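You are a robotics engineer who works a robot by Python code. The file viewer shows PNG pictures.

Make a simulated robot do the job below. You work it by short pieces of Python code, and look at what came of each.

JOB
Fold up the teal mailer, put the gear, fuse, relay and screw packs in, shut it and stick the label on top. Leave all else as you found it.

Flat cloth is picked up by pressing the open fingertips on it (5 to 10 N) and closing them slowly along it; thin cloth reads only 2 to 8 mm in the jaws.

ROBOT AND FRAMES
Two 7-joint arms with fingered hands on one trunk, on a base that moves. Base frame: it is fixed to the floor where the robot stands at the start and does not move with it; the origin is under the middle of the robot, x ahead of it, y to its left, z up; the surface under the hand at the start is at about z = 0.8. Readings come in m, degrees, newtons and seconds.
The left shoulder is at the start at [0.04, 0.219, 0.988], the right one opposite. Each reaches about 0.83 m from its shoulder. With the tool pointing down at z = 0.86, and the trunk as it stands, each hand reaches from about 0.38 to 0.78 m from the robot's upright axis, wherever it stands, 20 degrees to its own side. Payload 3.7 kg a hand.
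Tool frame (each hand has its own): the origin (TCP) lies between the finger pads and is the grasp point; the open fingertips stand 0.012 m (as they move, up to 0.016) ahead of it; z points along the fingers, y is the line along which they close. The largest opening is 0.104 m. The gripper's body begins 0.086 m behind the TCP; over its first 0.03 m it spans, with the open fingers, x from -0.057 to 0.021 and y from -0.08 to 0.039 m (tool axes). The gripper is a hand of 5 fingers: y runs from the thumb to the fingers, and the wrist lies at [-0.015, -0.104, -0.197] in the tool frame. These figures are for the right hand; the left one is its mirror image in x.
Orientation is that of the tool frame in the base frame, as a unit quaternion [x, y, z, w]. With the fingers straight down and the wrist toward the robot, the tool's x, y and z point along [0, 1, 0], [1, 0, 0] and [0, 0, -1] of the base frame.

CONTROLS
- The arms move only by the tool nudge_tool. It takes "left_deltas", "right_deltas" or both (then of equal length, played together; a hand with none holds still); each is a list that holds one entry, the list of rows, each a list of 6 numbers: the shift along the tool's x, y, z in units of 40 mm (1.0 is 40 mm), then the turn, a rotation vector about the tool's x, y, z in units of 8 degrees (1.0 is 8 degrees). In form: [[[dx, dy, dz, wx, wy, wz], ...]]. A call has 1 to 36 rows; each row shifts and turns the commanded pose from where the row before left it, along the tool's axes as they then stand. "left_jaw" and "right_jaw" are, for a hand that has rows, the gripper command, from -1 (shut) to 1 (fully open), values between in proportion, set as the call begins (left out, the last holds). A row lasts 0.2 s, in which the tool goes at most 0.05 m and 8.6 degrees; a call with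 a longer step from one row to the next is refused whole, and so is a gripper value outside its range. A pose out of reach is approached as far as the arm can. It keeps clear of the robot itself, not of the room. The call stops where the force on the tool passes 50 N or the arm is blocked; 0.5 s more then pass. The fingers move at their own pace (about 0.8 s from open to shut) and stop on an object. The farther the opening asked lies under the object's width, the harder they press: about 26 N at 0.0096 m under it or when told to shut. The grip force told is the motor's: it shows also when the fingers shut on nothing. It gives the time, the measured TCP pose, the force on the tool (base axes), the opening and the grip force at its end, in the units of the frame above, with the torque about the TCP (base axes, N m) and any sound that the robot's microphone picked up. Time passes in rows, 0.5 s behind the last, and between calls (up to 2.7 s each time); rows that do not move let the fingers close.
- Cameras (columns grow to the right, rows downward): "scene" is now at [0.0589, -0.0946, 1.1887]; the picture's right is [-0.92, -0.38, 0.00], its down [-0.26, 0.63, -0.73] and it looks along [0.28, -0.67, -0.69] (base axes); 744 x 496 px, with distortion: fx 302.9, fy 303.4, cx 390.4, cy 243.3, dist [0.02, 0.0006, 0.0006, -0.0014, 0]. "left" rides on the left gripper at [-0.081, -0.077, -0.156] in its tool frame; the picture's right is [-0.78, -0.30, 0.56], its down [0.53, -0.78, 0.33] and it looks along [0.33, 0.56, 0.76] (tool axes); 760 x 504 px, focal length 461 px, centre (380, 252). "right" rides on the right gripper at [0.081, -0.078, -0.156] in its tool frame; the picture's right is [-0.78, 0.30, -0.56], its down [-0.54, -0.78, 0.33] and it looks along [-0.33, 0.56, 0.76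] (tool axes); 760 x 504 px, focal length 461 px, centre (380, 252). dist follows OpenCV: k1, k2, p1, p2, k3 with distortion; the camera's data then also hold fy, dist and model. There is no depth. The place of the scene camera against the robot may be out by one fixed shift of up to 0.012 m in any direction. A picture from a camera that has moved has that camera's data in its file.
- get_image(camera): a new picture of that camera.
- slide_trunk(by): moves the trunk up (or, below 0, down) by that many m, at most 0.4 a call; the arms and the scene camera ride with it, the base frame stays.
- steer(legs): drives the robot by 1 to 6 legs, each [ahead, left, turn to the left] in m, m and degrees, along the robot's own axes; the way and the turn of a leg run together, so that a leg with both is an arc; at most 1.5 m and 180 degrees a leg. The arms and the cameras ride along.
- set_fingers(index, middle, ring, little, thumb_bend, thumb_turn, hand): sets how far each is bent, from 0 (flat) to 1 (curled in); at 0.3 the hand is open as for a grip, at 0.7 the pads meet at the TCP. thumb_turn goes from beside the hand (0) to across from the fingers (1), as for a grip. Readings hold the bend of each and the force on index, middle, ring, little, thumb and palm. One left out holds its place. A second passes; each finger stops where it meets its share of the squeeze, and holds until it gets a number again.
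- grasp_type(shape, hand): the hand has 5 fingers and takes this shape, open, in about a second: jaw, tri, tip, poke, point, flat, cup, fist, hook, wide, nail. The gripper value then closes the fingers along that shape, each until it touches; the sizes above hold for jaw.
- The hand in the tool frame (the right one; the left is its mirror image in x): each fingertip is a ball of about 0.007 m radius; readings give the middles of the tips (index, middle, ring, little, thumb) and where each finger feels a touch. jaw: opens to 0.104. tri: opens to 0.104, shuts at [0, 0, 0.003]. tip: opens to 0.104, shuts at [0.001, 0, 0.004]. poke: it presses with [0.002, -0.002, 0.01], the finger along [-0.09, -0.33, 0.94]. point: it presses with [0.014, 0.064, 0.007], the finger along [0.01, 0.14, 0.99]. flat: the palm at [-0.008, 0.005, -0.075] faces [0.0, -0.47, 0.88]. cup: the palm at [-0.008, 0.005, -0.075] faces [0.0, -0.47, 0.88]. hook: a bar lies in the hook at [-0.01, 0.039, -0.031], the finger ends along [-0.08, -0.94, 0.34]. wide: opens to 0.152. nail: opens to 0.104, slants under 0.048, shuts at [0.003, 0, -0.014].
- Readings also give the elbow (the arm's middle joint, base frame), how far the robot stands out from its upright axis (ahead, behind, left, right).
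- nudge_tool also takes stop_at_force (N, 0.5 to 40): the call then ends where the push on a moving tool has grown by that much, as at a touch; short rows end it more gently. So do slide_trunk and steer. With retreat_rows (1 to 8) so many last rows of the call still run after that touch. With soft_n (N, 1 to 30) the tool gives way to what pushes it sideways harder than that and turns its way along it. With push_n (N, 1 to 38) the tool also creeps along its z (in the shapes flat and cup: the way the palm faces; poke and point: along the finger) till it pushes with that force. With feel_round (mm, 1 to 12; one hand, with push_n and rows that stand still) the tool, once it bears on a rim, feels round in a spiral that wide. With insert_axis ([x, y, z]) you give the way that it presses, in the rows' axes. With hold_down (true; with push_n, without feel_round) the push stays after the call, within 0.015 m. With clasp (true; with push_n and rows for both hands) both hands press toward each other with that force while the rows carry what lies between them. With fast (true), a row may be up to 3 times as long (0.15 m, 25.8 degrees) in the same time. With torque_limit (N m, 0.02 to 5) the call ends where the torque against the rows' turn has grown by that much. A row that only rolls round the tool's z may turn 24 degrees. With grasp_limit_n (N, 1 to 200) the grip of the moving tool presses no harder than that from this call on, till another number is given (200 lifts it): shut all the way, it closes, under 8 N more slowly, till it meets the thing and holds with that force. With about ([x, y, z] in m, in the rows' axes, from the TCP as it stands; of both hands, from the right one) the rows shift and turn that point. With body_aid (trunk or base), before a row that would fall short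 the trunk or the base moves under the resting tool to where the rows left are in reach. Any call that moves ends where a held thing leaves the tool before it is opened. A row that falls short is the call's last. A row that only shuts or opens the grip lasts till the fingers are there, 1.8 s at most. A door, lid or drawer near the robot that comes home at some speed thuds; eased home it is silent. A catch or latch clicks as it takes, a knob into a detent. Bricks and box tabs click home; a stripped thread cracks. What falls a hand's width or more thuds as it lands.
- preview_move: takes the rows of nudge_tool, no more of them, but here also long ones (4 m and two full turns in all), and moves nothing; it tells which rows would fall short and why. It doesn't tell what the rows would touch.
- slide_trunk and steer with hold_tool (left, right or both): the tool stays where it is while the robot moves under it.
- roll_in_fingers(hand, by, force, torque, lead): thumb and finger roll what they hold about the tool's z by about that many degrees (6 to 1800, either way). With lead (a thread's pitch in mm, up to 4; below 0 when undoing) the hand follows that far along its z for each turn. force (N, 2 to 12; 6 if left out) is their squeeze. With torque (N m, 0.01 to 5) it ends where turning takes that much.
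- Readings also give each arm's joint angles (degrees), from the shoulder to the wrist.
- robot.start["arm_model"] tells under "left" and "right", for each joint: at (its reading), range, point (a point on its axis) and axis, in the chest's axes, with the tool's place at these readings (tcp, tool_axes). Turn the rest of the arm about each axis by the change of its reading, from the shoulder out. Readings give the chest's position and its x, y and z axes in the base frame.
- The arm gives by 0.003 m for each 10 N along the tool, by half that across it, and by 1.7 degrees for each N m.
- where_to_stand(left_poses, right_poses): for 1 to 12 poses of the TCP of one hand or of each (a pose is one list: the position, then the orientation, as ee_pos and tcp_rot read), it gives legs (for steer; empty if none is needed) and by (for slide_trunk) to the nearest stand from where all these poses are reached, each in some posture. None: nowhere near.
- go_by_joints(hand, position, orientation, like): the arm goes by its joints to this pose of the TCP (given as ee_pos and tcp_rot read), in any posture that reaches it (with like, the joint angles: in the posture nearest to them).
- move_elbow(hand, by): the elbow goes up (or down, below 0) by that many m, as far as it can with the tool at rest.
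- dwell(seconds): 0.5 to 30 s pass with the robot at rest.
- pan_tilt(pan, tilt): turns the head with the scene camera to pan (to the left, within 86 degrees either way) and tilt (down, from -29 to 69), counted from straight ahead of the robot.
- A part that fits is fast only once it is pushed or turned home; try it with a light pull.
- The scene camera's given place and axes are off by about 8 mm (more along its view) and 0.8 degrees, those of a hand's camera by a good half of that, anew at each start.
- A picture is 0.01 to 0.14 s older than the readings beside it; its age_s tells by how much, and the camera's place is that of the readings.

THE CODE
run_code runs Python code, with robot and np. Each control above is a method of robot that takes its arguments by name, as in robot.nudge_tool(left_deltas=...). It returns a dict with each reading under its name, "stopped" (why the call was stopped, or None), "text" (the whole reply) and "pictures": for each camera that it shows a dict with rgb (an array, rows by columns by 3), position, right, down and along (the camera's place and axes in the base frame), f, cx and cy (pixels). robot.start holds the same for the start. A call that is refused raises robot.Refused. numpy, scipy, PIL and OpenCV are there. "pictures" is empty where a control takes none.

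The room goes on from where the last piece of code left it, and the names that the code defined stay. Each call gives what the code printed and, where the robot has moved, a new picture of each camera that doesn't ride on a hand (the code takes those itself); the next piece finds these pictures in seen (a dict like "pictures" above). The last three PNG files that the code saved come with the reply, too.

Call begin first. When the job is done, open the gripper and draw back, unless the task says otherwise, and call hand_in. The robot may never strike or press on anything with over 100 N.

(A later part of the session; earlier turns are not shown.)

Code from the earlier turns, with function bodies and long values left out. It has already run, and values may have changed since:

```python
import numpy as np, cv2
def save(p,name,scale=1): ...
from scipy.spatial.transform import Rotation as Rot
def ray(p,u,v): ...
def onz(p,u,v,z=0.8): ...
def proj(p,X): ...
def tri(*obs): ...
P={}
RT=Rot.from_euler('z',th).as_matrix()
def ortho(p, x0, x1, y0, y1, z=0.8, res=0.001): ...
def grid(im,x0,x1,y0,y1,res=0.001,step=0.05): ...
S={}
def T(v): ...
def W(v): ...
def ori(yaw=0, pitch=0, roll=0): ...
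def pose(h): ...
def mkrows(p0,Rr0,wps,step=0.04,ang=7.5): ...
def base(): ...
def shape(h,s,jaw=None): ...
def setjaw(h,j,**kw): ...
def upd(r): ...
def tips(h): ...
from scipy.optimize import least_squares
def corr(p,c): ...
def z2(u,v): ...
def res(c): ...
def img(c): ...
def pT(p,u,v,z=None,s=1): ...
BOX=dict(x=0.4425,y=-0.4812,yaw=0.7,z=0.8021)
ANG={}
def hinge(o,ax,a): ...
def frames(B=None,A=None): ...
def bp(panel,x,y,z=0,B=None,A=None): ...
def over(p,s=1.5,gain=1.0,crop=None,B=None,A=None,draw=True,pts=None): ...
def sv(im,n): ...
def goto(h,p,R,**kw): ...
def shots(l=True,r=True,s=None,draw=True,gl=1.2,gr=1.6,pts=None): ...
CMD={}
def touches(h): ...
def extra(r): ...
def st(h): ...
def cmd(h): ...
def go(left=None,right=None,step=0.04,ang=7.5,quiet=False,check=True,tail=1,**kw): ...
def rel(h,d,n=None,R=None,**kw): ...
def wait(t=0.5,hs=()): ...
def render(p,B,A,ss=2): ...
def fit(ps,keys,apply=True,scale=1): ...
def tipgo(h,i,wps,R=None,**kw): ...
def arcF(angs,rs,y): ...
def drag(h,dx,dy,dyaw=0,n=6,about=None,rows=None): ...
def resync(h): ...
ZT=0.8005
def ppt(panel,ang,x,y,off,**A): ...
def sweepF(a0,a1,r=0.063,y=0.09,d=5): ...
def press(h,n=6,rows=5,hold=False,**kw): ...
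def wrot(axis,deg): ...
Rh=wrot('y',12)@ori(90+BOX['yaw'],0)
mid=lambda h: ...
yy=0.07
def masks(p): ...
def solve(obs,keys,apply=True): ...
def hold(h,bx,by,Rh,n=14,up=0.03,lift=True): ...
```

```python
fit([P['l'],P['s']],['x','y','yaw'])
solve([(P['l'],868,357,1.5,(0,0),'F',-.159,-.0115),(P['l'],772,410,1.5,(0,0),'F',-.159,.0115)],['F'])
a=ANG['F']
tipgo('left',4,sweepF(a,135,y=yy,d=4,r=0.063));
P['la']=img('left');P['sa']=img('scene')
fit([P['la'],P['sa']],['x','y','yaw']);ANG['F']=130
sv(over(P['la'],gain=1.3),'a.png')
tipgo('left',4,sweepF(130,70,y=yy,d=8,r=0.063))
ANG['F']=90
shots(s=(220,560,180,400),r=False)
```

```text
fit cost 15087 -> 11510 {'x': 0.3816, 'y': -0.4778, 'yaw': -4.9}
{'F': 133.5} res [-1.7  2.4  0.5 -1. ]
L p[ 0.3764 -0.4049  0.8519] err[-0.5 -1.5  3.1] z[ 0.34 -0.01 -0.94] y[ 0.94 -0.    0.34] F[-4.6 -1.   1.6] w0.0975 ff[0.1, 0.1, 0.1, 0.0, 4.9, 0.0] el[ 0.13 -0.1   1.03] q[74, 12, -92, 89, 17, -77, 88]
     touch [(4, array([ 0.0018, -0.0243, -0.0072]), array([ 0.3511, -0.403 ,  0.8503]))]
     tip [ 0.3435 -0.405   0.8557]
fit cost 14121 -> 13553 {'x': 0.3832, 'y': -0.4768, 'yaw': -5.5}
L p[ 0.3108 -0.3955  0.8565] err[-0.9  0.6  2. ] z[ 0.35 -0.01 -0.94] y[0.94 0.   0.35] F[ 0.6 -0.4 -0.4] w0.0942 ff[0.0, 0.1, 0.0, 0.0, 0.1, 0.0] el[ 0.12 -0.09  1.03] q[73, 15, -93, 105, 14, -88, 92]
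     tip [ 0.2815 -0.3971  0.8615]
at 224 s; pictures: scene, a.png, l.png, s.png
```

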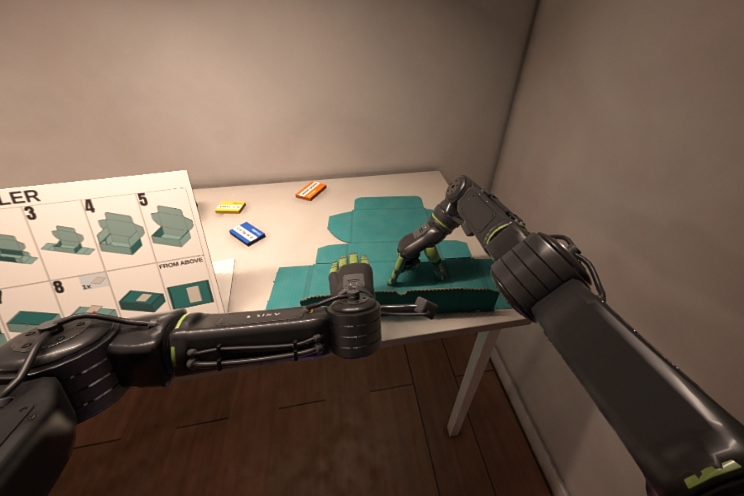

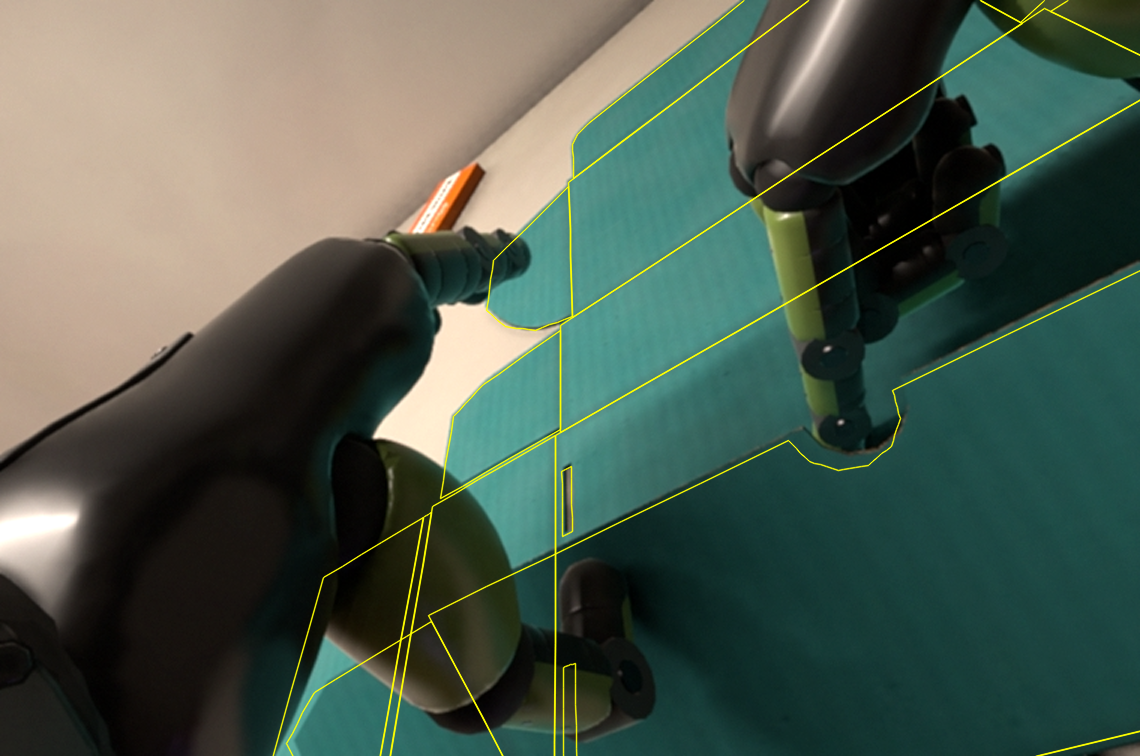

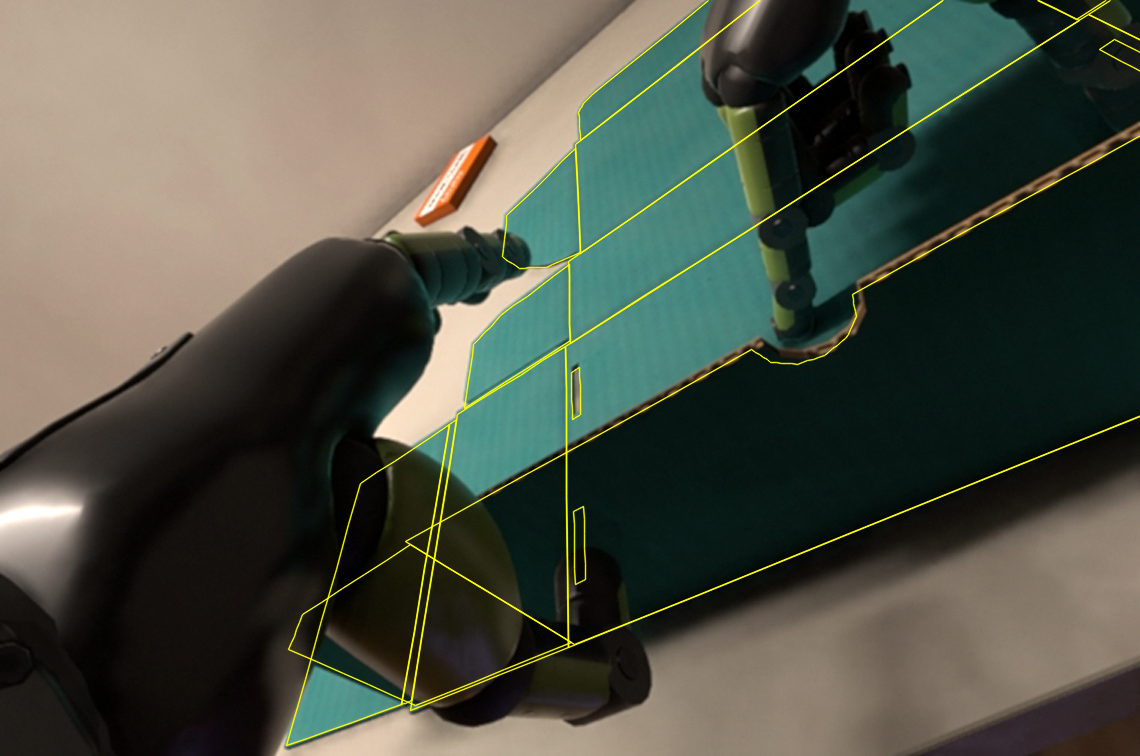

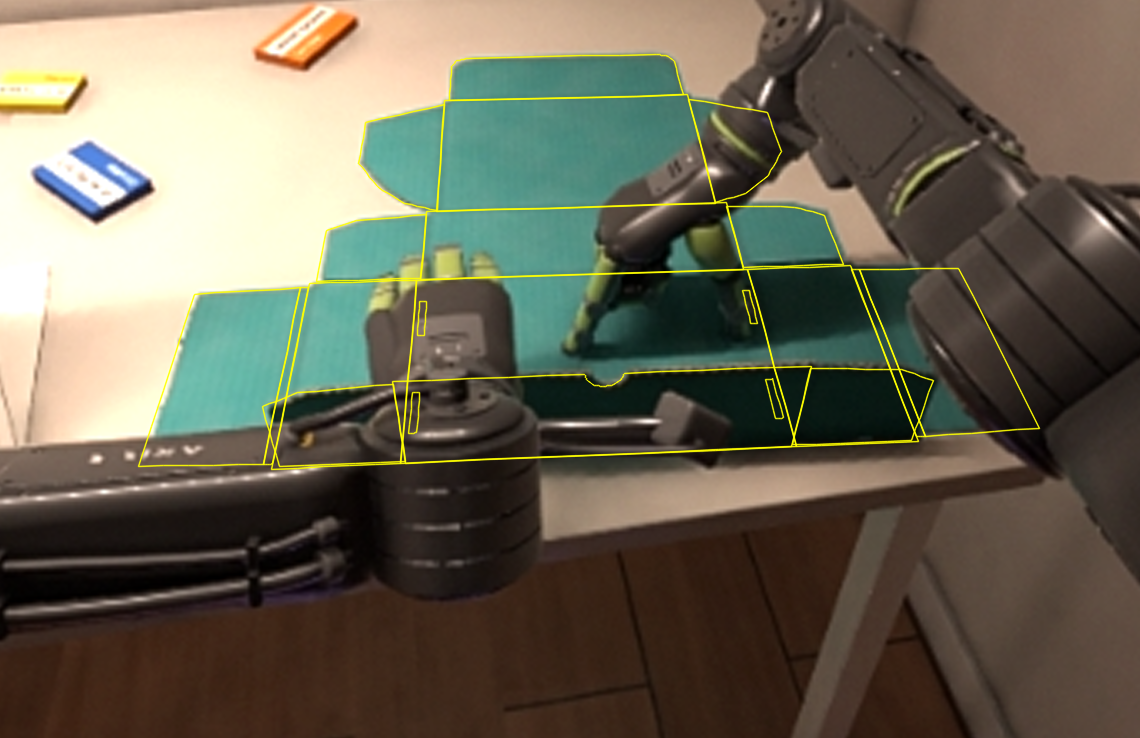

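```python
ANG['F']=91
go(left=[(cmd('left')[0]+[-0.01,0,0.06],None),([0.27,-0.30,0.96],ori(0,10))],quiet=True)
go(right=[(pose('right')[0]+[0,0,0.04],None,3),([0.33,-0.60,0.97],ori(60,0))],quiet=True)
wait(0.5);CMD.clear()
AM=robot.start['arm_model']
def chestT(x=None,y=None,hd=0,z=None):
    if x is None: return T(S['chest position']),RT.T@np.array(S['chest axes']).T
    return np.array([x,y,z if z is not None else S['chest position'][2]]),wrot('z',hd)
def rotm(a,t):
    c,s=np.cos(t),np.sin(t);x,y,z=a;C=1-c
    return np.array([[c+x*x*C,x*y*C-z*s,x*z*C+y*s],[y*x*C+z*s,c+y*y*C,y*z*C-x*s],[z*x*C-y*s,z*y*C+x*s,c+z*z*C]])
AMn={h:{k:np.array(v,float) for k,v in AM[h].items()} for h in AM}
for h in AMn: AMn[h]['axis']/=np.linalg.norm(AMn[h]['axis'],axis=1)[:,None]
def fk(h,q,ch=None):
    m=AMn[h];t,R=ch if ch is not None else chestT();t=t.copy();pts=[];axs=[]
    for i in range(7):
        a,o=m['axis'][i],m['point'][i];pts.append(t+R@o);axs.append(R@a)
        Q=rotm(a,np.radians(q[i]-m['at'][i]));t=t+R@(o-Q@o);R=R@Q
    return t+R@m['tcp'],R@m['tool_axes'].T,np.array(pts),np.array(axs)
for h in('left','right'):
    p,R,pts,_=fk(h,S[h+'_joint angles']);print(p-pose(h)[0],np.degrees(Rot.from_matrix(R.T@pose(h)[1]).magnitude()),pts[3]-T(S[h+'_elbow']),np.linalg.norm(pts[3]-pts[1]),np.linalg.norm(pts[5]-pts[3]))
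def ik(h,p,R,q0=None,ch=None,it=150):
    q=np.array(S[h+'_joint angles'] if q0 is None else q0,float);rg=AMn[h]['range'];lo,hi=rg[:,0]+2,rg[:,1]-2;ch=ch if ch is not None else chestT()
    for k in range(it):
        pp,RR,pts,axs=fk(h,q,ch);e=np.r_[p-pp,0.3*Rot.from_matrix(R@RR.T).as_rotvec()]
        if np.linalg.norm(e)<3e-4: break
        J=np.vstack([np.cross(axs,pp-pts).T,0.3*axs.T]);free=np.ones(7)
        for _ in range(3):
            Jf=J*free;dq=np.degrees(Jf.T@np.linalg.solve(Jf@Jf.T+4e-4*np.eye(6),e))
            bad=((q<=lo)&(dq<0))|((q>=hi)&(dq>0))
            if not bad.any(): break
            free[bad]=0
        q=np.clip(q+dq*min(1,10/np.abs(dq).max()),lo,hi)
    return q,np.linalg.norm(e),pts
def reach(h,poses,ch=None,q0=None,show=True):
    out=[]
    for p,R in poses:
        q0,e,pts=ik(h,np.array(p),R,q0,ch);out.append(e)
        if show: print('  ',h[0],'err%.3f'%e,np.round(q0).astype(int),'el',np.round(pts[3],2),'wr',np.round(pts[5],2))
    return max(out)
upd(robot.pan_tilt(pan=-35,tilt=50))
P['s']=img('scene');sv(over(P['s'],s=2,gain=1.4),'s.png')
```

```text
[-0.0011  0.0015  0.0004] 0.19039476073930534 [0.001  0.0007 0.0008] 0.3178751077163659 0.2934303145959074
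[-0.0002  0.0011  0.0017] 0.32676695545029016 [0.0004 0.0014 0.0005] 0.3177698165841144 0.2934231389649977
at 230 s; pictures: scene, s.png
```

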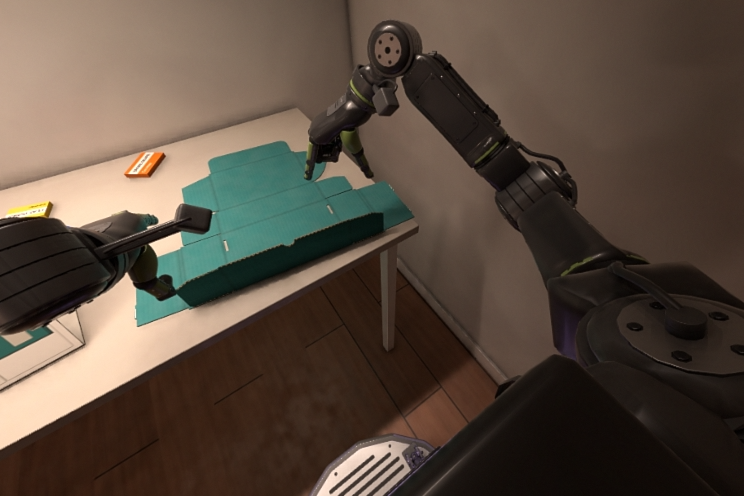

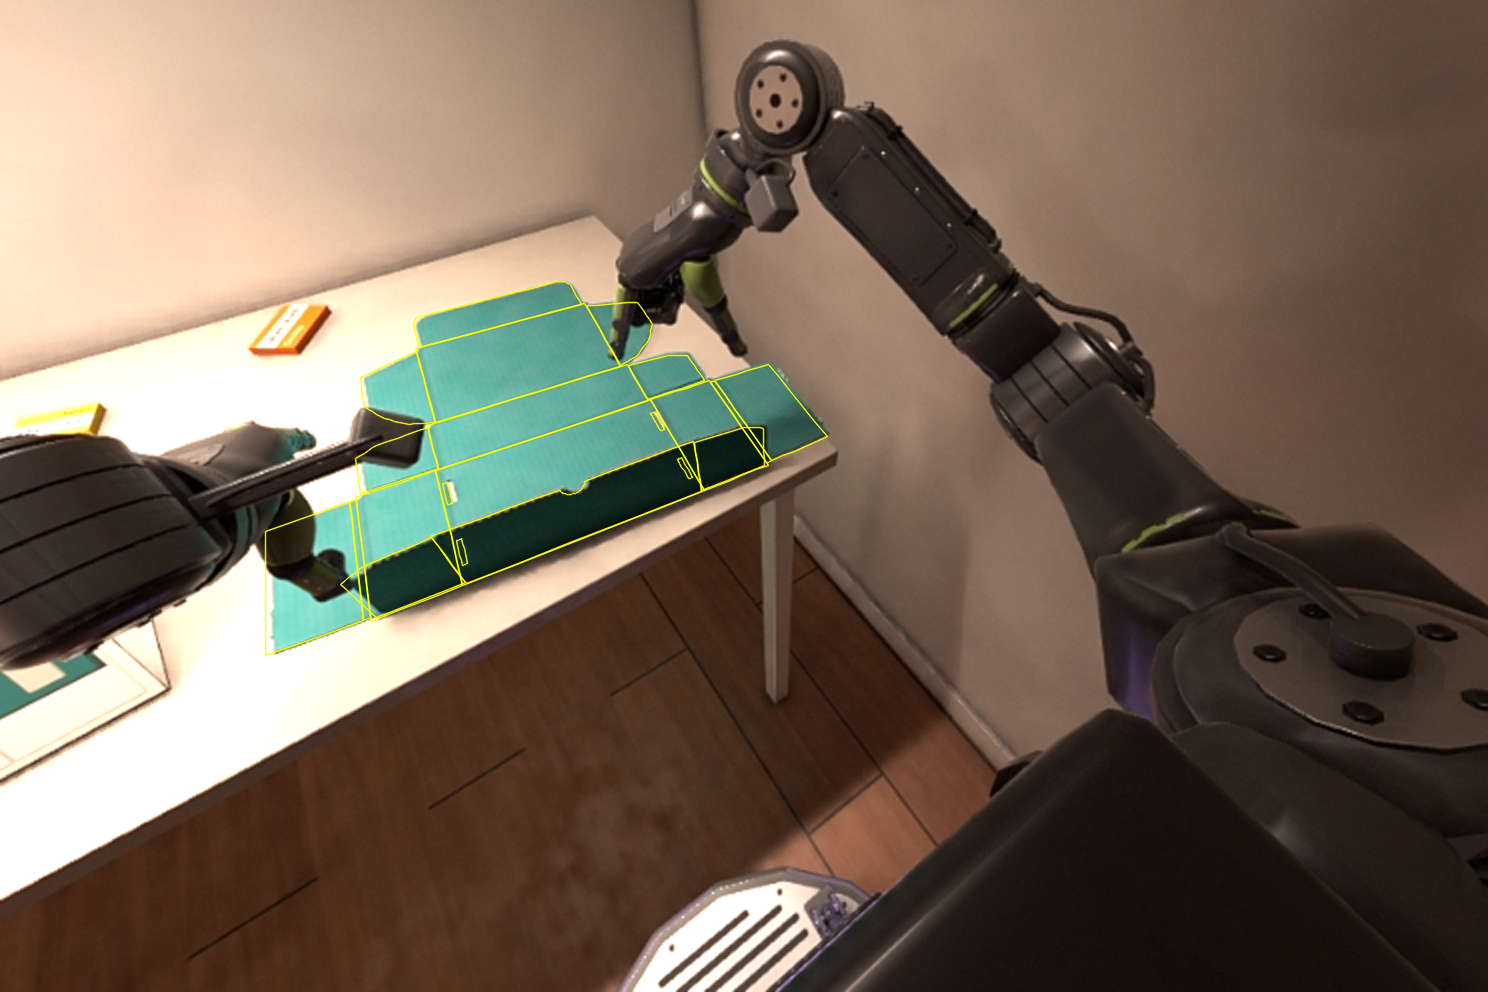

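```python
p=P['s']
for uv in [(795,537),(990,762),(880,637)]: print('skirt',pT(p,*uv,z=0,s=2))
print('leg',pT(p,778,703,z=0,s=2))
for uv in [(592,216),(836,452),(745,358),(400,690),(10,897)]: print('table',pT(p,*uv,z=ZT,s=2))
B2=dict(x=0.40,y=-0.51,yaw=-25,z=0.8021)
tf=np.array([0.011,0.0947,-0.0236])
def wp(t,p,R): return (np.array(p)-R@t,R)
Rp=[wp(tf,[0.55,-0.765,0.785],ori(42,-5)),wp(tf,bp('lid',.22,-.10,-.009,B2,{'B':20}),ori(55,-5)),wp(tf,bp('lid',.20,-.10,-.009,B2,{'B':60}),ori(65,0)),wp(tf,bp('lid',.20,-.10,-.009,B2,{'B':100}),ori(65,5)),wp(tf,bp('lid',.20,-.10,-.009,B2,{'B':135}),ori(65,5))]
Lp=[(bp('base',-.085,-.07,0.011,B2,{}),ori(-25,-5))]
for stand in[(-0.05,-0.38,-10,1.12),(-0.02,-0.38,-10,1.12),(-0.03,-0.39,-20,1.15),(-0.02,-0.38,0,1.15)]:
    print(stand);ch=chestT(*stand);reach('right',Rp,ch);reach('left',Lp,ch)
```

```text
skirt [ 0.6323 -0.9771  0.    ]
skirt [-0.0464 -0.9939 -0.    ]
skirt [ 0.2894 -0.9822  0.    ]
leg [ 0.2931 -0.6984  0.    ]
table [ 0.9281 -0.7315  0.8005]
table [ 0.2564 -0.7493  0.8005]
table [ 0.4594 -0.7507  0.8005]
table [ 0.2397 -0.273   0.8005]
table [ 0.2353 -0.0292  0.8005]
(-0.05, -0.38, -10, 1.12)
   r err0.000 [ 58  33 -34  39  75 -74 -64] el [ 0.16 -0.8   0.99] wr [ 0.43 -0.91  0.98]
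   r err0.000 [ 64  29 -37  42  75 -83 -66] el [ 0.18 -0.79  1.01] wr [ 0.47 -0.86  1.03]
   r err0.000 [ 59  36 -33  61  83 -92 -64] el [ 0.15 -0.82  1.  ] wr [ 0.43 -0.85  1.07]
   r err0.000 [ 44  46 -25  87  91 -88 -52] el [ 0.08 -0.85  0.97] wr [ 0.35 -0.83  1.08]
   r err0.000 [ 30  52 -21 104  92 -81 -47] el [ 0.02 -0.86  0.96] wr [ 0.3  -0.81  1.05]
   l err0.000 [ 70   5 -92 109  38 -92  87] el [ 0.32 -0.21  1.01] wr [ 0.22 -0.49  1.02]
(-0.02, -0.38, -10, 1.12)
   r err0.000 [ 50  40 -33  53  76 -75 -58] el [ 0.15 -0.83  0.97] wr [ 0.43 -0.91  0.98]
   r err0.000 [ 58  35 -36  56  77 -84 -60] el [ 0.18 -0.81  0.99] wr [ 0.47 -0.86  1.03]
   r err0.000 [ 54  41 -31  71  86 -91 -60] el [ 0.15 -0.84  0.99] wr [ 0.43 -0.85  1.07]
   r err0.000 [ 39  51 -23  94  94 -86 -50] el [ 0.08 -0.86  0.97] wr [ 0.35 -0.83  1.08]
   r err0.000 [ 24  58 -18 110  95 -78 -46] el [ 0.02 -0.88  0.97] wr [ 0.3  -0.81  1.05]
   l err0.000 [ 69   3 -93 113  37 -96  91] el [ 0.35 -0.22  1.  ] wr [ 0.22 -0.49  1.02]
(-0.03, -0.39, -20, 1.15)
   r err0.000 [ 65  17 -39  20  74 -69 -74] el [ 0.17 -0.78  1.04] wr [ 0.43 -0.91  0.98]
   r err0.000 [ 69  13 -41  26  73 -79 -74] el [ 0.19 -0.77  1.05] wr [ 0.47 -0.86  1.03]
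   r err0.000 [ 62  23 -37  53  79 -89 -68] el [ 0.15 -0.81  1.03] wr [ 0.43 -0.85  1.07]
   r err0.000 [ 48  33 -32  82  85 -89 -55] el [ 0.08 -0.83  0.98] wr [ 0.35 -0.83  1.08]
   r err0.000 [ 36  39 -30  99  85 -84 -50] el [ 0.02 -0.84  0.96] wr [ 0.3  -0.81  1.05]
   l err0.000 [ 65  15 -94 118  32 -96  96] el [ 0.37 -0.23  1.02] wr [ 0.22 -0.49  1.02]
(-0.02, -0.38, 0, 1.15)
   r err0.000 [ 34  53 -24  61  83 -69 -57] el [ 0.15 -0.84  1.  ] wr [ 0.43 -0.91  0.98]
   r err0.000 [ 43  50 -28  66  82 -79 -57] el [ 0.18 -0.83  1.01] wr [ 0.47 -0.86  1.03]
   r err0.000 [ 37  56 -23  80  92 -84 -59] el [ 0.14 -0.86  1.02] wr [ 0.43 -0.85  1.07]
   r err0.000 [ 15  68 -11 101 103 -72 -53] el [ 0.07 -0.89  1.04] wr [ 0.35 -0.83  1.08]
   r err0.000 [-14  76   3 115 105 -57 -52] el [ 0.02 -0.9   1.07] wr [ 0.3  -0.81  1.05]
   l err0.000 [ 66  -5 -97 104  34 -88  86] el [ 0.31 -0.21  1.02] wr [ 0.22 -0.49  1.02]
at 230 s; pictures: none, as the robot has not moved
```

```python
r=upd(robot.steer(legs=[[0.155,0,-6]]));extra(r);base();CMD.clear()
shape('left','jaw',0.0);shape('right','flat')
upd(robot.set_fingers(thumb_turn=0.9,thumb_bend=0.9,hand='right'));print(S['right_fingertips'])
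upd(robot.pan_tilt(pan=-15,tilt=45))
goto('right',[0.42,-0.72,0.97],ori(35,0))
Rl=ori(BOX['yaw'],0)
g=bp('F',-.082-.045,-0.0+0.04)   # pinch point on wall
print(g)
go(left=[(g+[0,0,0.08],Rl)])
P['s']=img('scene');P['l']=img('left');P['r']=img('right')
fit([P['l'],P['s'],P['r']],['x','y','yaw','F'])
shots(s=(200,580,180,430))
```

```text
base [-0.056  -0.3797] -5.099999999999998 chest z 1.119 [0.599, 0.369, 0.44, 0.501]
[[0.0106, 0.096, -0.0253], [-0.0106, 0.1057, -0.0199], [-0.0327, 0.0977, -0.024], [-0.0551, 0.0744, -0.0356], [0.054, 0.0333, -0.0413]]
R p[ 0.421  -0.7203  0.9705] err[ 1.  -0.3  0.5] z[ 0. -0. -1.] y[0.82 0.57 0.  ] F[-0.   0.3 -0.1] w0.0611 ff[0.0, 0.0, 0.0, 0.0, 0.0, 0.0] el[ 0.11 -0.87  1.02] q[51, 54, -25, 100, 78, -87, -10]
[ 0.3061 -0.4292  0.8471]
L p[ 0.3059 -0.4291  0.9267] err[-0.2  0.1 -0.4] z[ 0.  0. -1.] y[ 1.  -0.1  0. ] F[-0.1 -0.3 -0.6] w0.0528 ff[0.1, 0.1, 0.0, 0.0, 0.1, 0.1] el[ 0.32 -0.14  1.12] q[89, 14, -88, 127, 55, -105, 107]
fit cost 15213 -> 13999 {'x': 0.3823, 'y': -0.4788, 'yaw': -5.2, 'F': 96.4}
at 242 s; pictures: scene, l.png, r.png, s.png
```

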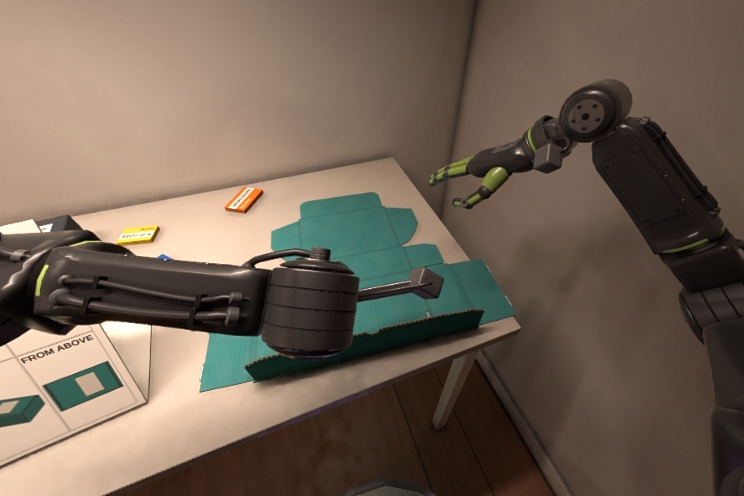

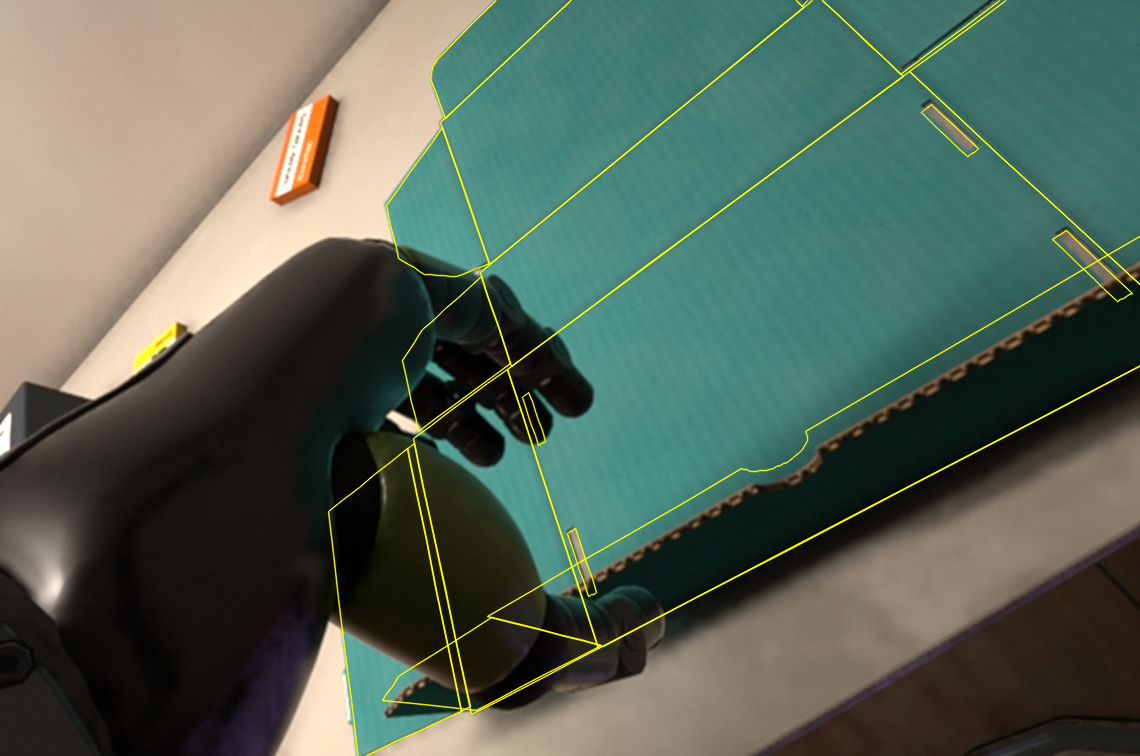

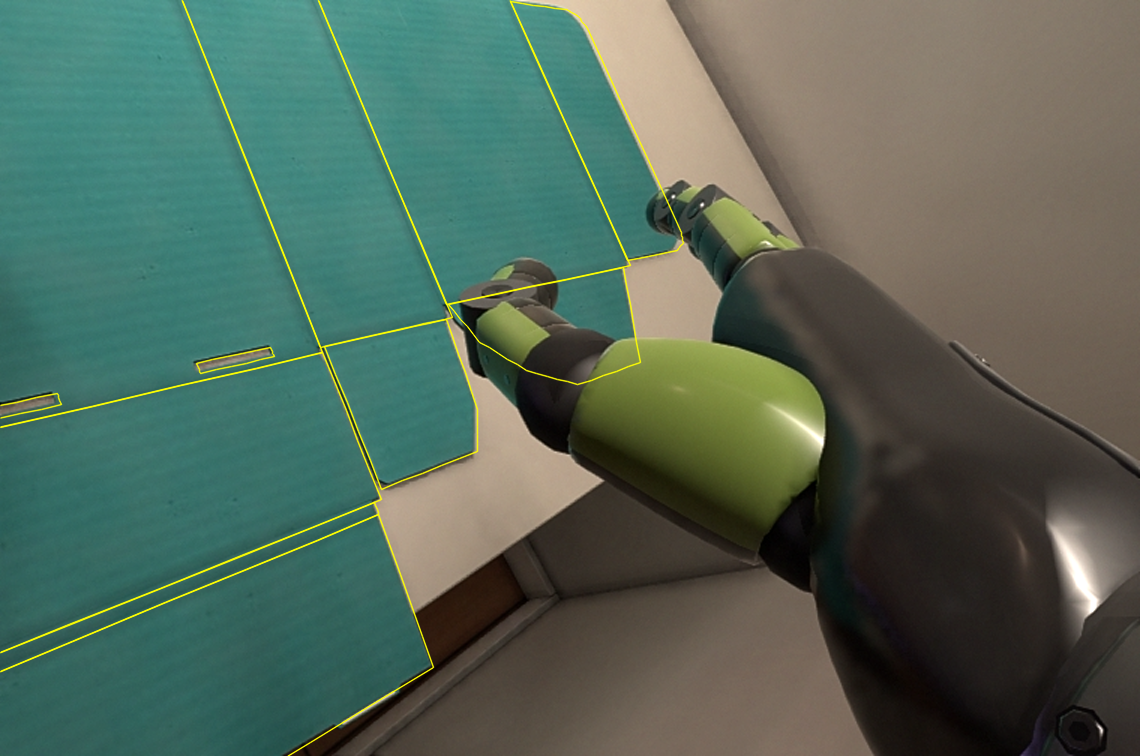

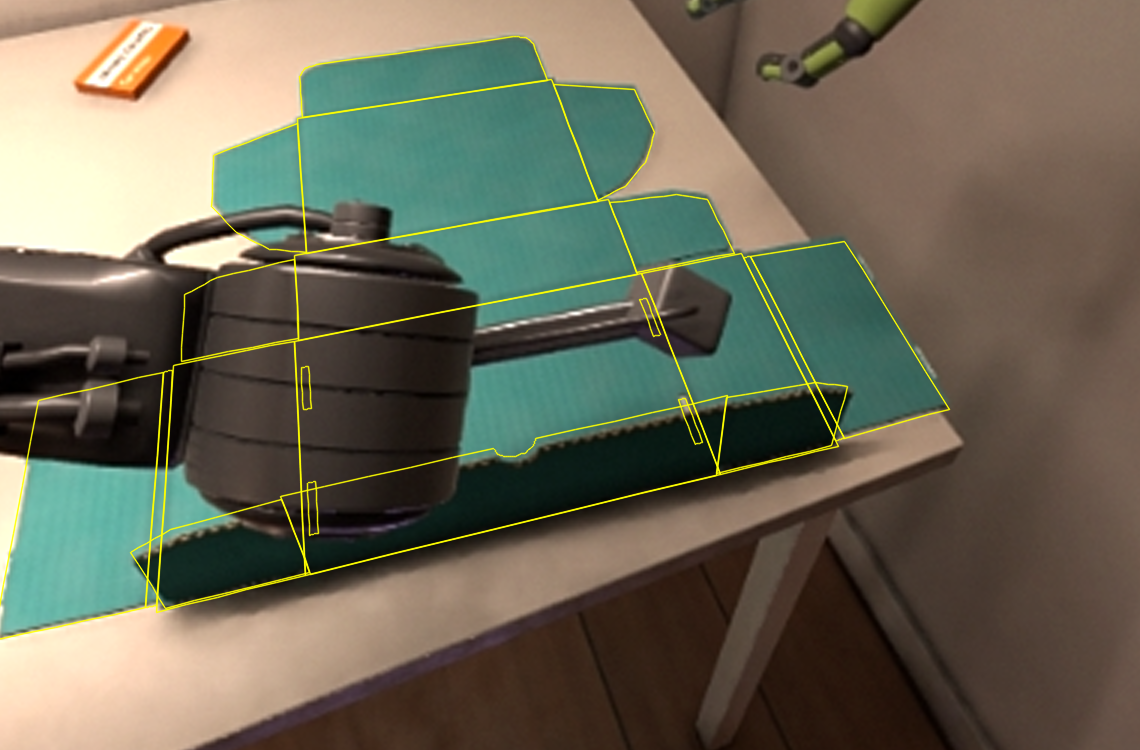

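```python
ANG['F']=90
g=bp('F',-.082-.045,0.04);Rl=ori(BOX['yaw'],0)
go(left=[(g,Rl,5)])
setjaw('left',-1,grasp_limit_n=15);st('left');print(S['left_finger_force'],S['right_fingertips'])
def carry(h,x,y,yaw,dz=0.0,step=0.01,da=2.5):
    p,R=cmd(h);c=np.array([BOX['x'],BOX['y'],p[2]]);d=np.array([x-BOX['x'],y-BOX['y'],0]);dy=yaw-BOX['yaw']
    k=max(3,int(np.ceil(max(np.linalg.norm(d)/step,abs(dy)/da))));w=[]
    for i in range(1,k+1):
        Q=wrot('z',dy*i/k);w.append((c+Q@(p-c)+d*i/k+[0,0,dz],Q@R,1))
    r=go(**{h:w});BOX.update(x=x,y=y,yaw=yaw);return r
carry('left',0.40,-0.51,-25)
P['s']=img('scene');P['l']=img('left');P['r']=img('right')
fit([P['l'],P['s'],P['r']],['x','y','yaw'],scale=2)
shots(s=(200,580,180,430))
```

```text
L p[ 0.3033 -0.4304  0.8489] err[-1.   1.1  1.8] z[-0.    0.01 -1.  ] y[ 1.   -0.09 -0.  ] F[ 0.2  0.3 -0.5] w0.0528 ff[0.1, 0.0, 0.0, 0.1, 0.0, 0.0] el[ 0.32 -0.14  1.08] q[84, 13, -101, 125, 44, -98, 112]
L p[ 0.3034 -0.4304  0.8487] err[-0.9  1.1  1.6] z[-0.    0.01 -1.  ] y[ 1.   -0.09 -0.  ] F[ 0.4 -0.6  0.6] w0.0004 ff[5.2, 1.3, 2.9, 0.4, 10.1, 0.1] el[ 0.32 -0.14  1.08] q[84, 13, -101, 125, 44, -98, 112]
     touch [(0, array([-0.0058,  0.0003,  0.0038]), array([ 0.3032, -0.4361,  0.8449])), (1, array([ 0.0108, -0.0002,  0.0032]), array([ 0.3042, -0.4196,  0.8456])), (2, array([ 0.0279, -0.0008,  0.0007]), array([ 0.3051, -0.4025,  0.8481])), (3, array([ 0.0428, -0.001 , -0.0119]), array([ 0.3063, -0.3877,  0.8608])), (4, array([-0.0006, -0.003 ,  0.0023]), array([ 0.3003, -0.4307,  0.8464]))]
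14.4 [[0.0106, 0.096, -0.0253], [-0.0106, 0.1057, -0.0199], [-0.0327, 0.0977, -0.024], [-0.0545, 0.0757, -0.0369], [0.0453, 0.028, -0.0309]]
L p[ 0.3429 -0.4399  0.8485] err[ 0.3 -0.8  1.4] z[ 0.  0. -1.] y[ 0.91 -0.42  0.  ] F[0.6 0.  0.1] w0.0 ff[12.4, 1.4, 0.4, 0.0, 13.8, 0.0] el[ 0.31 -0.1   1.1 ] q[88, 21, -103, 121, 44, -77, 90]
     touch [(0, array([-0.0093,  0.0016,  0.0041]), array([ 0.3404, -0.449 ,  0.8444])), (1, array([ 0.0091, -0.0018,  0.0026]), array([ 0.3451, -0.4309,  0.8459])), (4, array([-0.0008, -0.0026,  0.0028]), array([ 0.3402, -0.4395,  0.8457]))]
fit cost 63515 -> 9835 {'x': 0.4137, 'y': -0.5003, 'yaw': -13.2}
at 248 s; pictures: scene, l.png, r.png, s.png
```

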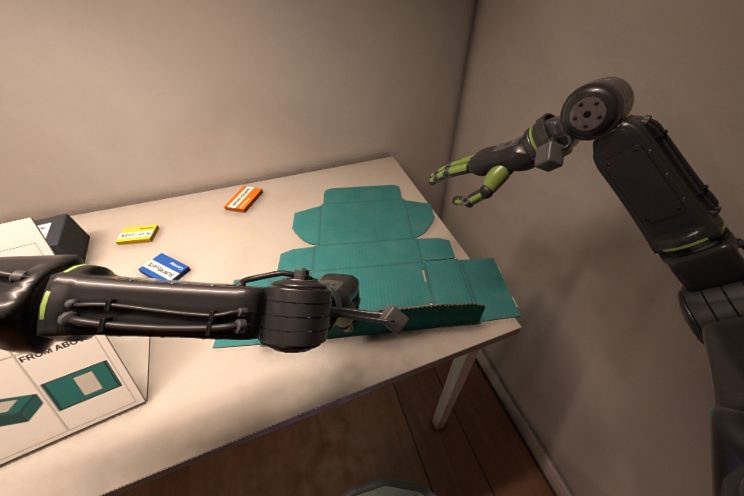

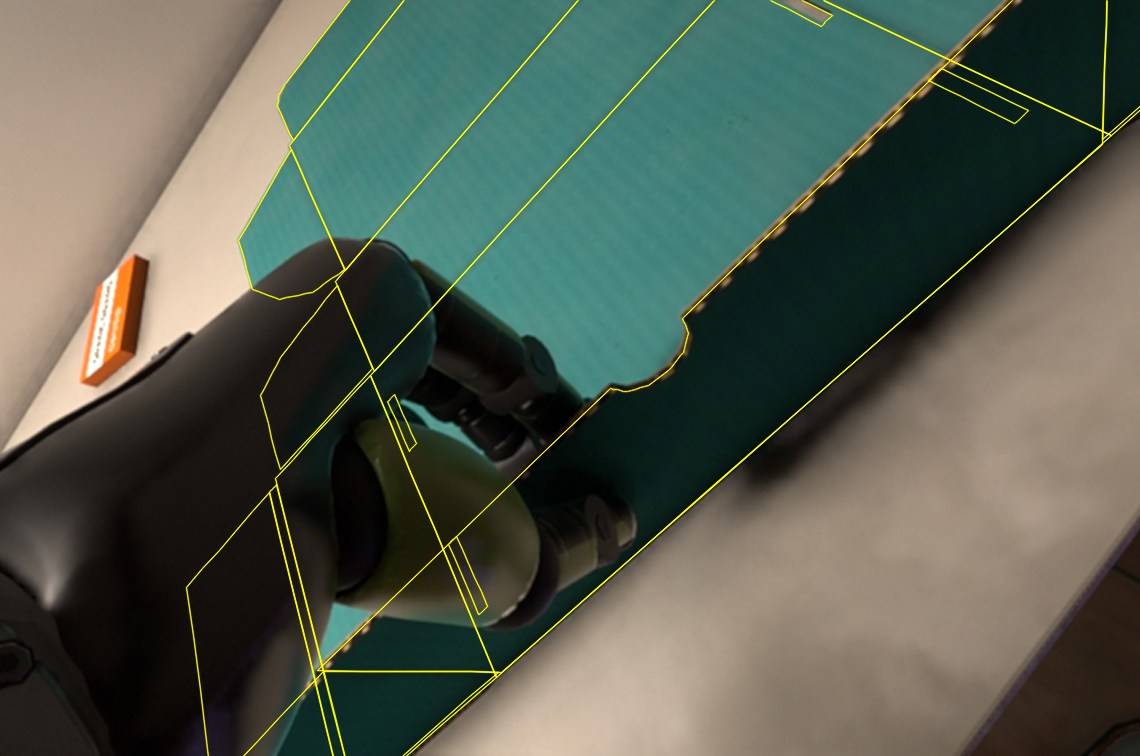

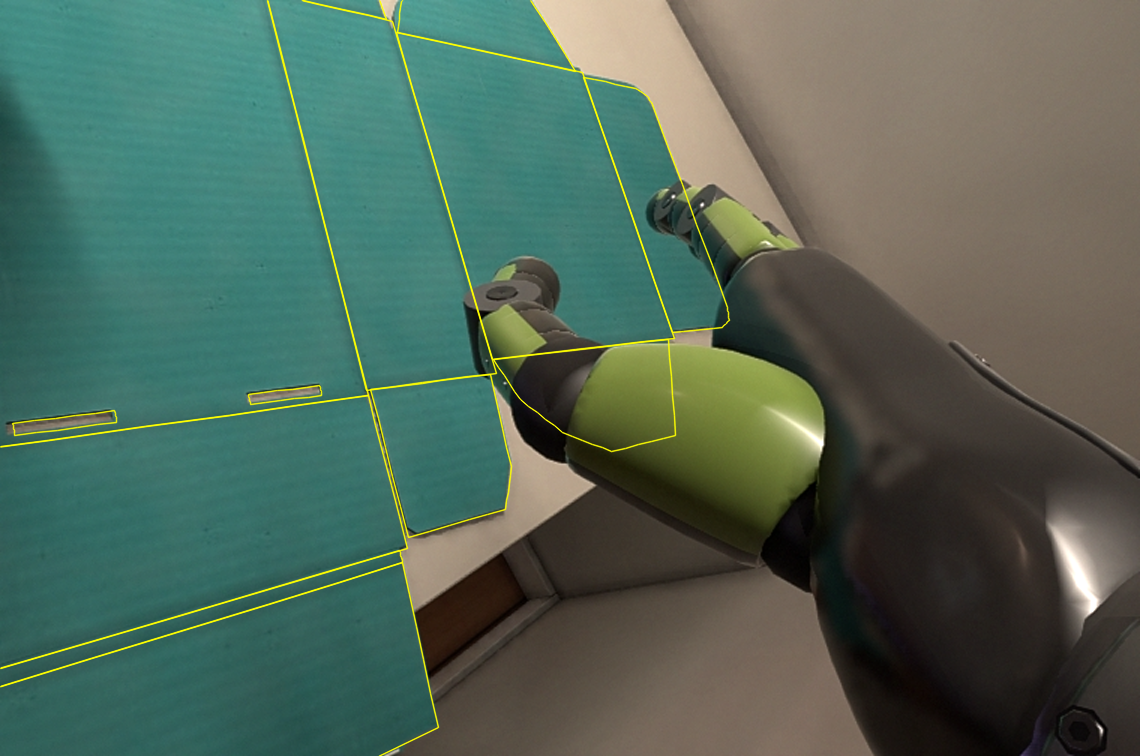

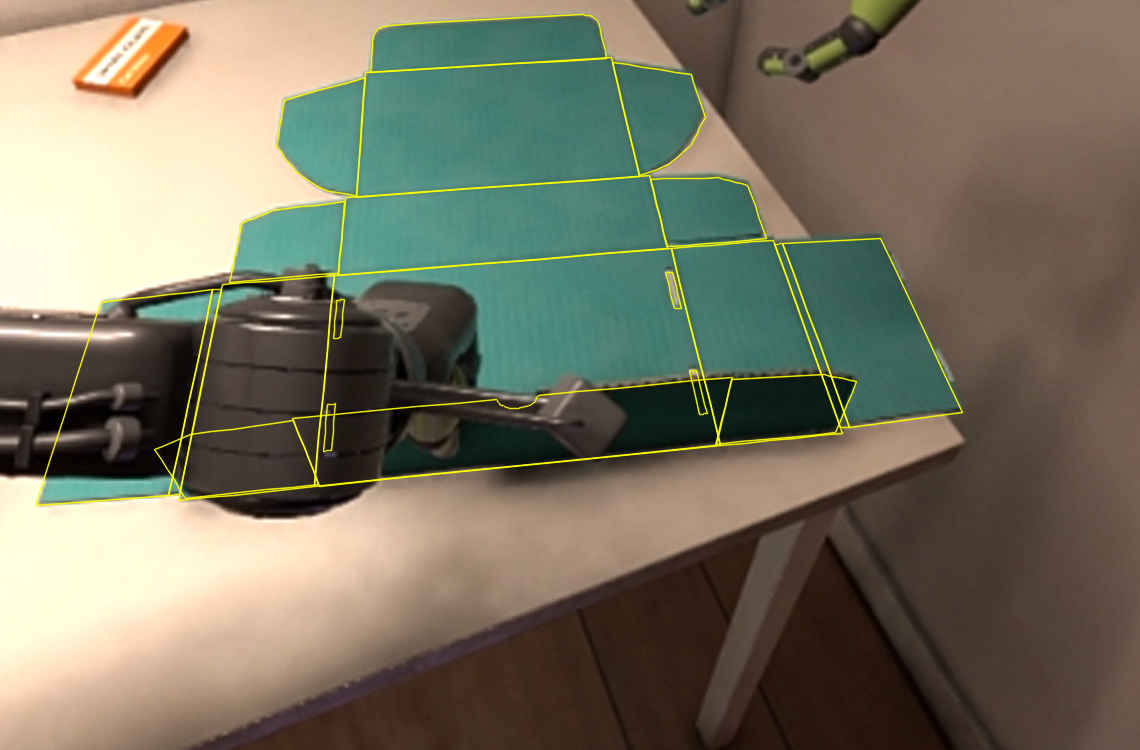

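```python
carry('left',0.40,-0.512,-25)
print(S['right_bend'])
shape('right','poke');wait(1)
for i in range(2):
    upd(robot.set_fingers(index=0.02,middle=0.02,ring=0.02,little=0.05,hand='right'))
wait(1);print(S['right_bend'],S['right_fingertips'])
P['s']=img('scene');P['l']=img('left');P['r']=img('right')
fit([P['l'],P['s'],P['r']],['x','y','yaw'],scale=2)
shots(s=(200,580,100,430),l=False)
```

```text
L p[ 0.3421 -0.4377  0.8477] err[-0.9 -0.3  0.6] z[ 0.  0. -1.] y[ 0.8 -0.6  0. ] F[-0.2  2.   0. ] w0.0 ff[16.8, 0.3, 0.5, 0.0, 17.5, 0.1] el[ 0.31 -0.08  1.11] q[89, 25, -104, 121, 45, -66, 78]
     touch [(0, array([-0.0125,  0.0019,  0.0038]), array([ 0.3361, -0.4489,  0.8439])), (1, array([ 0.0091, -0.0031,  0.0026]), array([ 0.345 , -0.4286,  0.8451])), (2, array([ 0.0248, -0.0064, -0.001 ]), array([ 0.3518, -0.414 ,  0.8487])), (4, array([-0.0015, -0.0023,  0.0033]), array([ 0.3393, -0.4376,  0.8444]))]
[0.0, 0.0, 0.0, 0.0, 0.96, 0.31]
[0.34, 0.16, 0.21, 0.34, 1.0, 1.0] [[0.0079, 0.0519, 0.0051], [-0.0112, 0.0827, -0.0073], [-0.0293, 0.0738, -0.0109], [-0.0486, 0.0537, -0.0239], [0.0064, -0.0027, -0.0401]]
fit cost 46789 -> 11633 {'x': 0.393, 'y': -0.5152, 'yaw': -30.9}
at 255 s; pictures: scene, r.png, s.png
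```

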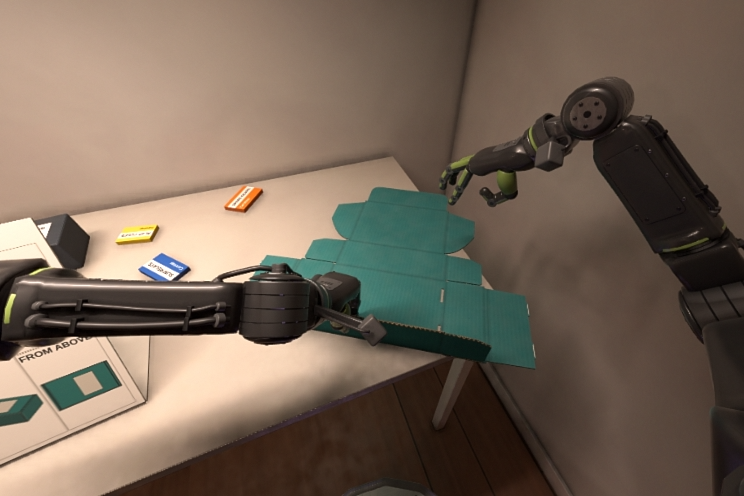

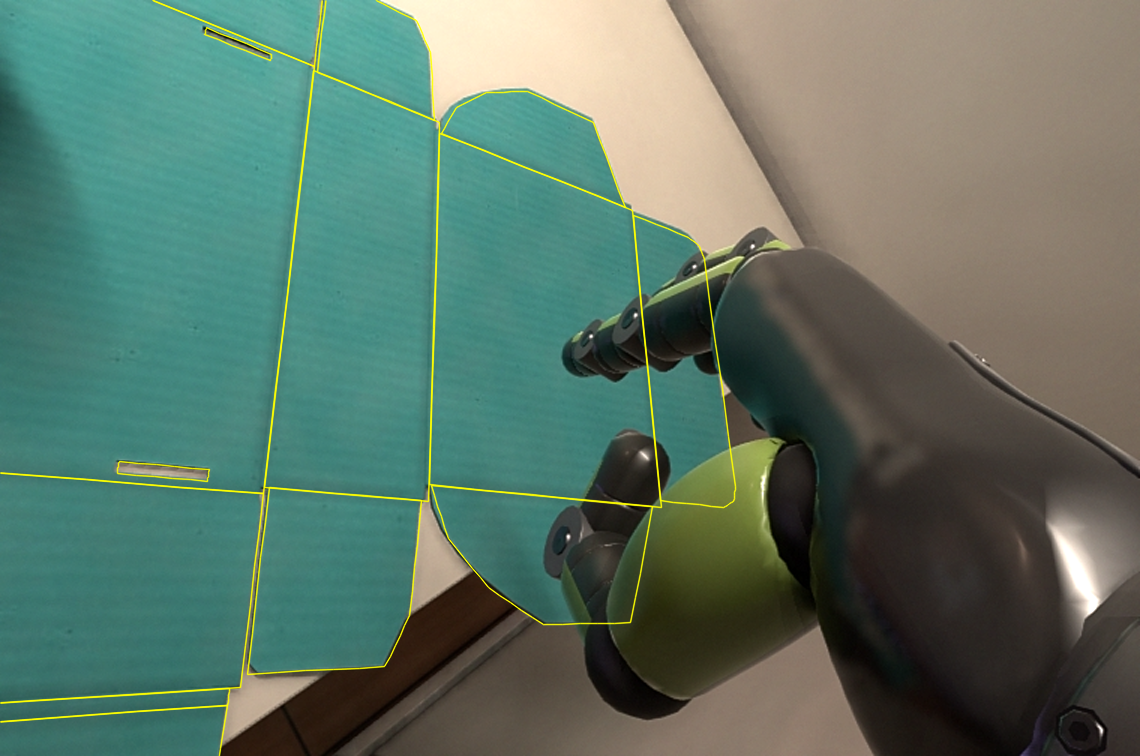

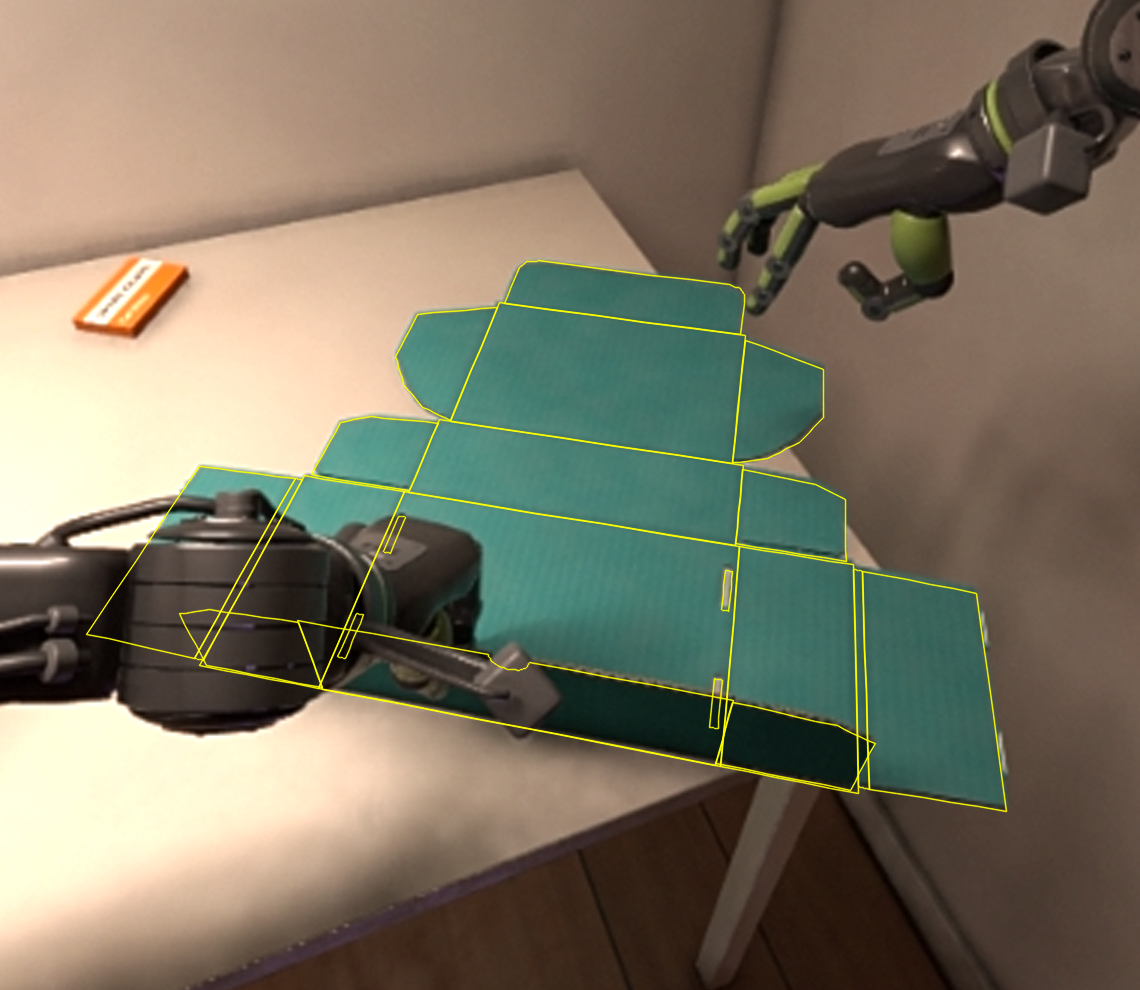

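```python
wait(1);print(S['right_bend'],S['right_fingertips'])
shape('right','jaw')
upd(robot.set_fingers(index=0.02,middle=0.02,ring=0.02,little=0.05,hand='right'));wait(1.5);print(S['right_bend'],S['right_fingertips'])
upd(robot.set_fingers(thumb_bend=1.0,hand='right'));wait(2);print(S['right_bend'],S['right_fingertips'])
setjaw('left',0.3);st('left')
Rl=ori(BOX['yaw'],-3)
print(S['left_fingertips'])
c=bp('base',-.082,-0.06,0)
go(left=[(cmd('left')[0]+[0,0,0.055],None),(c+[0,0,0.10],Rl)])
P['s']=img('scene');P['l']=img('left');P['r']=img('right')
fit([P['l'],P['s'],P['r']],['x','y','yaw'],scale=1)
shots(s=(200,580,100,430),r=False)
```

```text
[0.26, 0.07, 0.08, 0.14, 1.0, 1.0] [[0.0077, 0.063, 0.001], [-0.0108, 0.0974, -0.0113], [-0.0313, 0.0886, -0.0174], [-0.0507, 0.0674, -0.0291], [0.0064, -0.0027, -0.0401]]
[0.02, 0.02, 0.02, 0.04, 0.31, 0.99] [[0.0111, 0.0929, -0.022], [-0.0099, 0.1039, -0.0172], [-0.0317, 0.0968, -0.022], [-0.0521, 0.0732, -0.0332], [-0.0001, -0.0599, 0.0018]]
[0.02, 0.02, 0.02, 0.04, 1.0, 0.78] [[0.0111, 0.0929, -0.022], [-0.0099, 0.1039, -0.0172], [-0.0317, 0.0968, -0.022], [-0.0522, 0.0744, -0.0338], [0.0069, 0.0315, -0.024]]
L p[ 0.3421 -0.4376  0.8492] err[-0.9 -0.1  2.1] z[-0. -0. -1.] y[ 0.8 -0.6 -0. ] F[ 0.2 -0.5  0.5] w0.0669 ff[0.1, 0.0, 0.0, 0.0, 0.0, 0.1] el[ 0.31 -0.08  1.11] q[89, 25, -104, 121, 45, -66, 77]
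[[-0.0059, 0.0411, 0.0046], [0.0111, 0.0414, 0.0043], [0.0283, 0.041, -0.0001], [0.0422, 0.0417, -0.0122], [0.0004, -0.042, 0.0036]]
L p[ 0.2924 -0.5212  0.9039] err[0.6 3.3 1.8] z[-0.05  0.03 -1.  ] y[ 0.86 -0.52 -0.05] F[ 0.1 -0.3  0.8] w0.0677 ff[0.0, 0.0, 0.0, 0.0, 0.1, 0.1] el[ 0.32 -0.19  1.15] q[96, 5, -97, 115, 58, -80, 89]
fit cost 12575 -> 12213 {'x': 0.3931, 'y': -0.5162, 'yaw': -30.8}
at 266 s; pictures: scene, l.png, s.png
```

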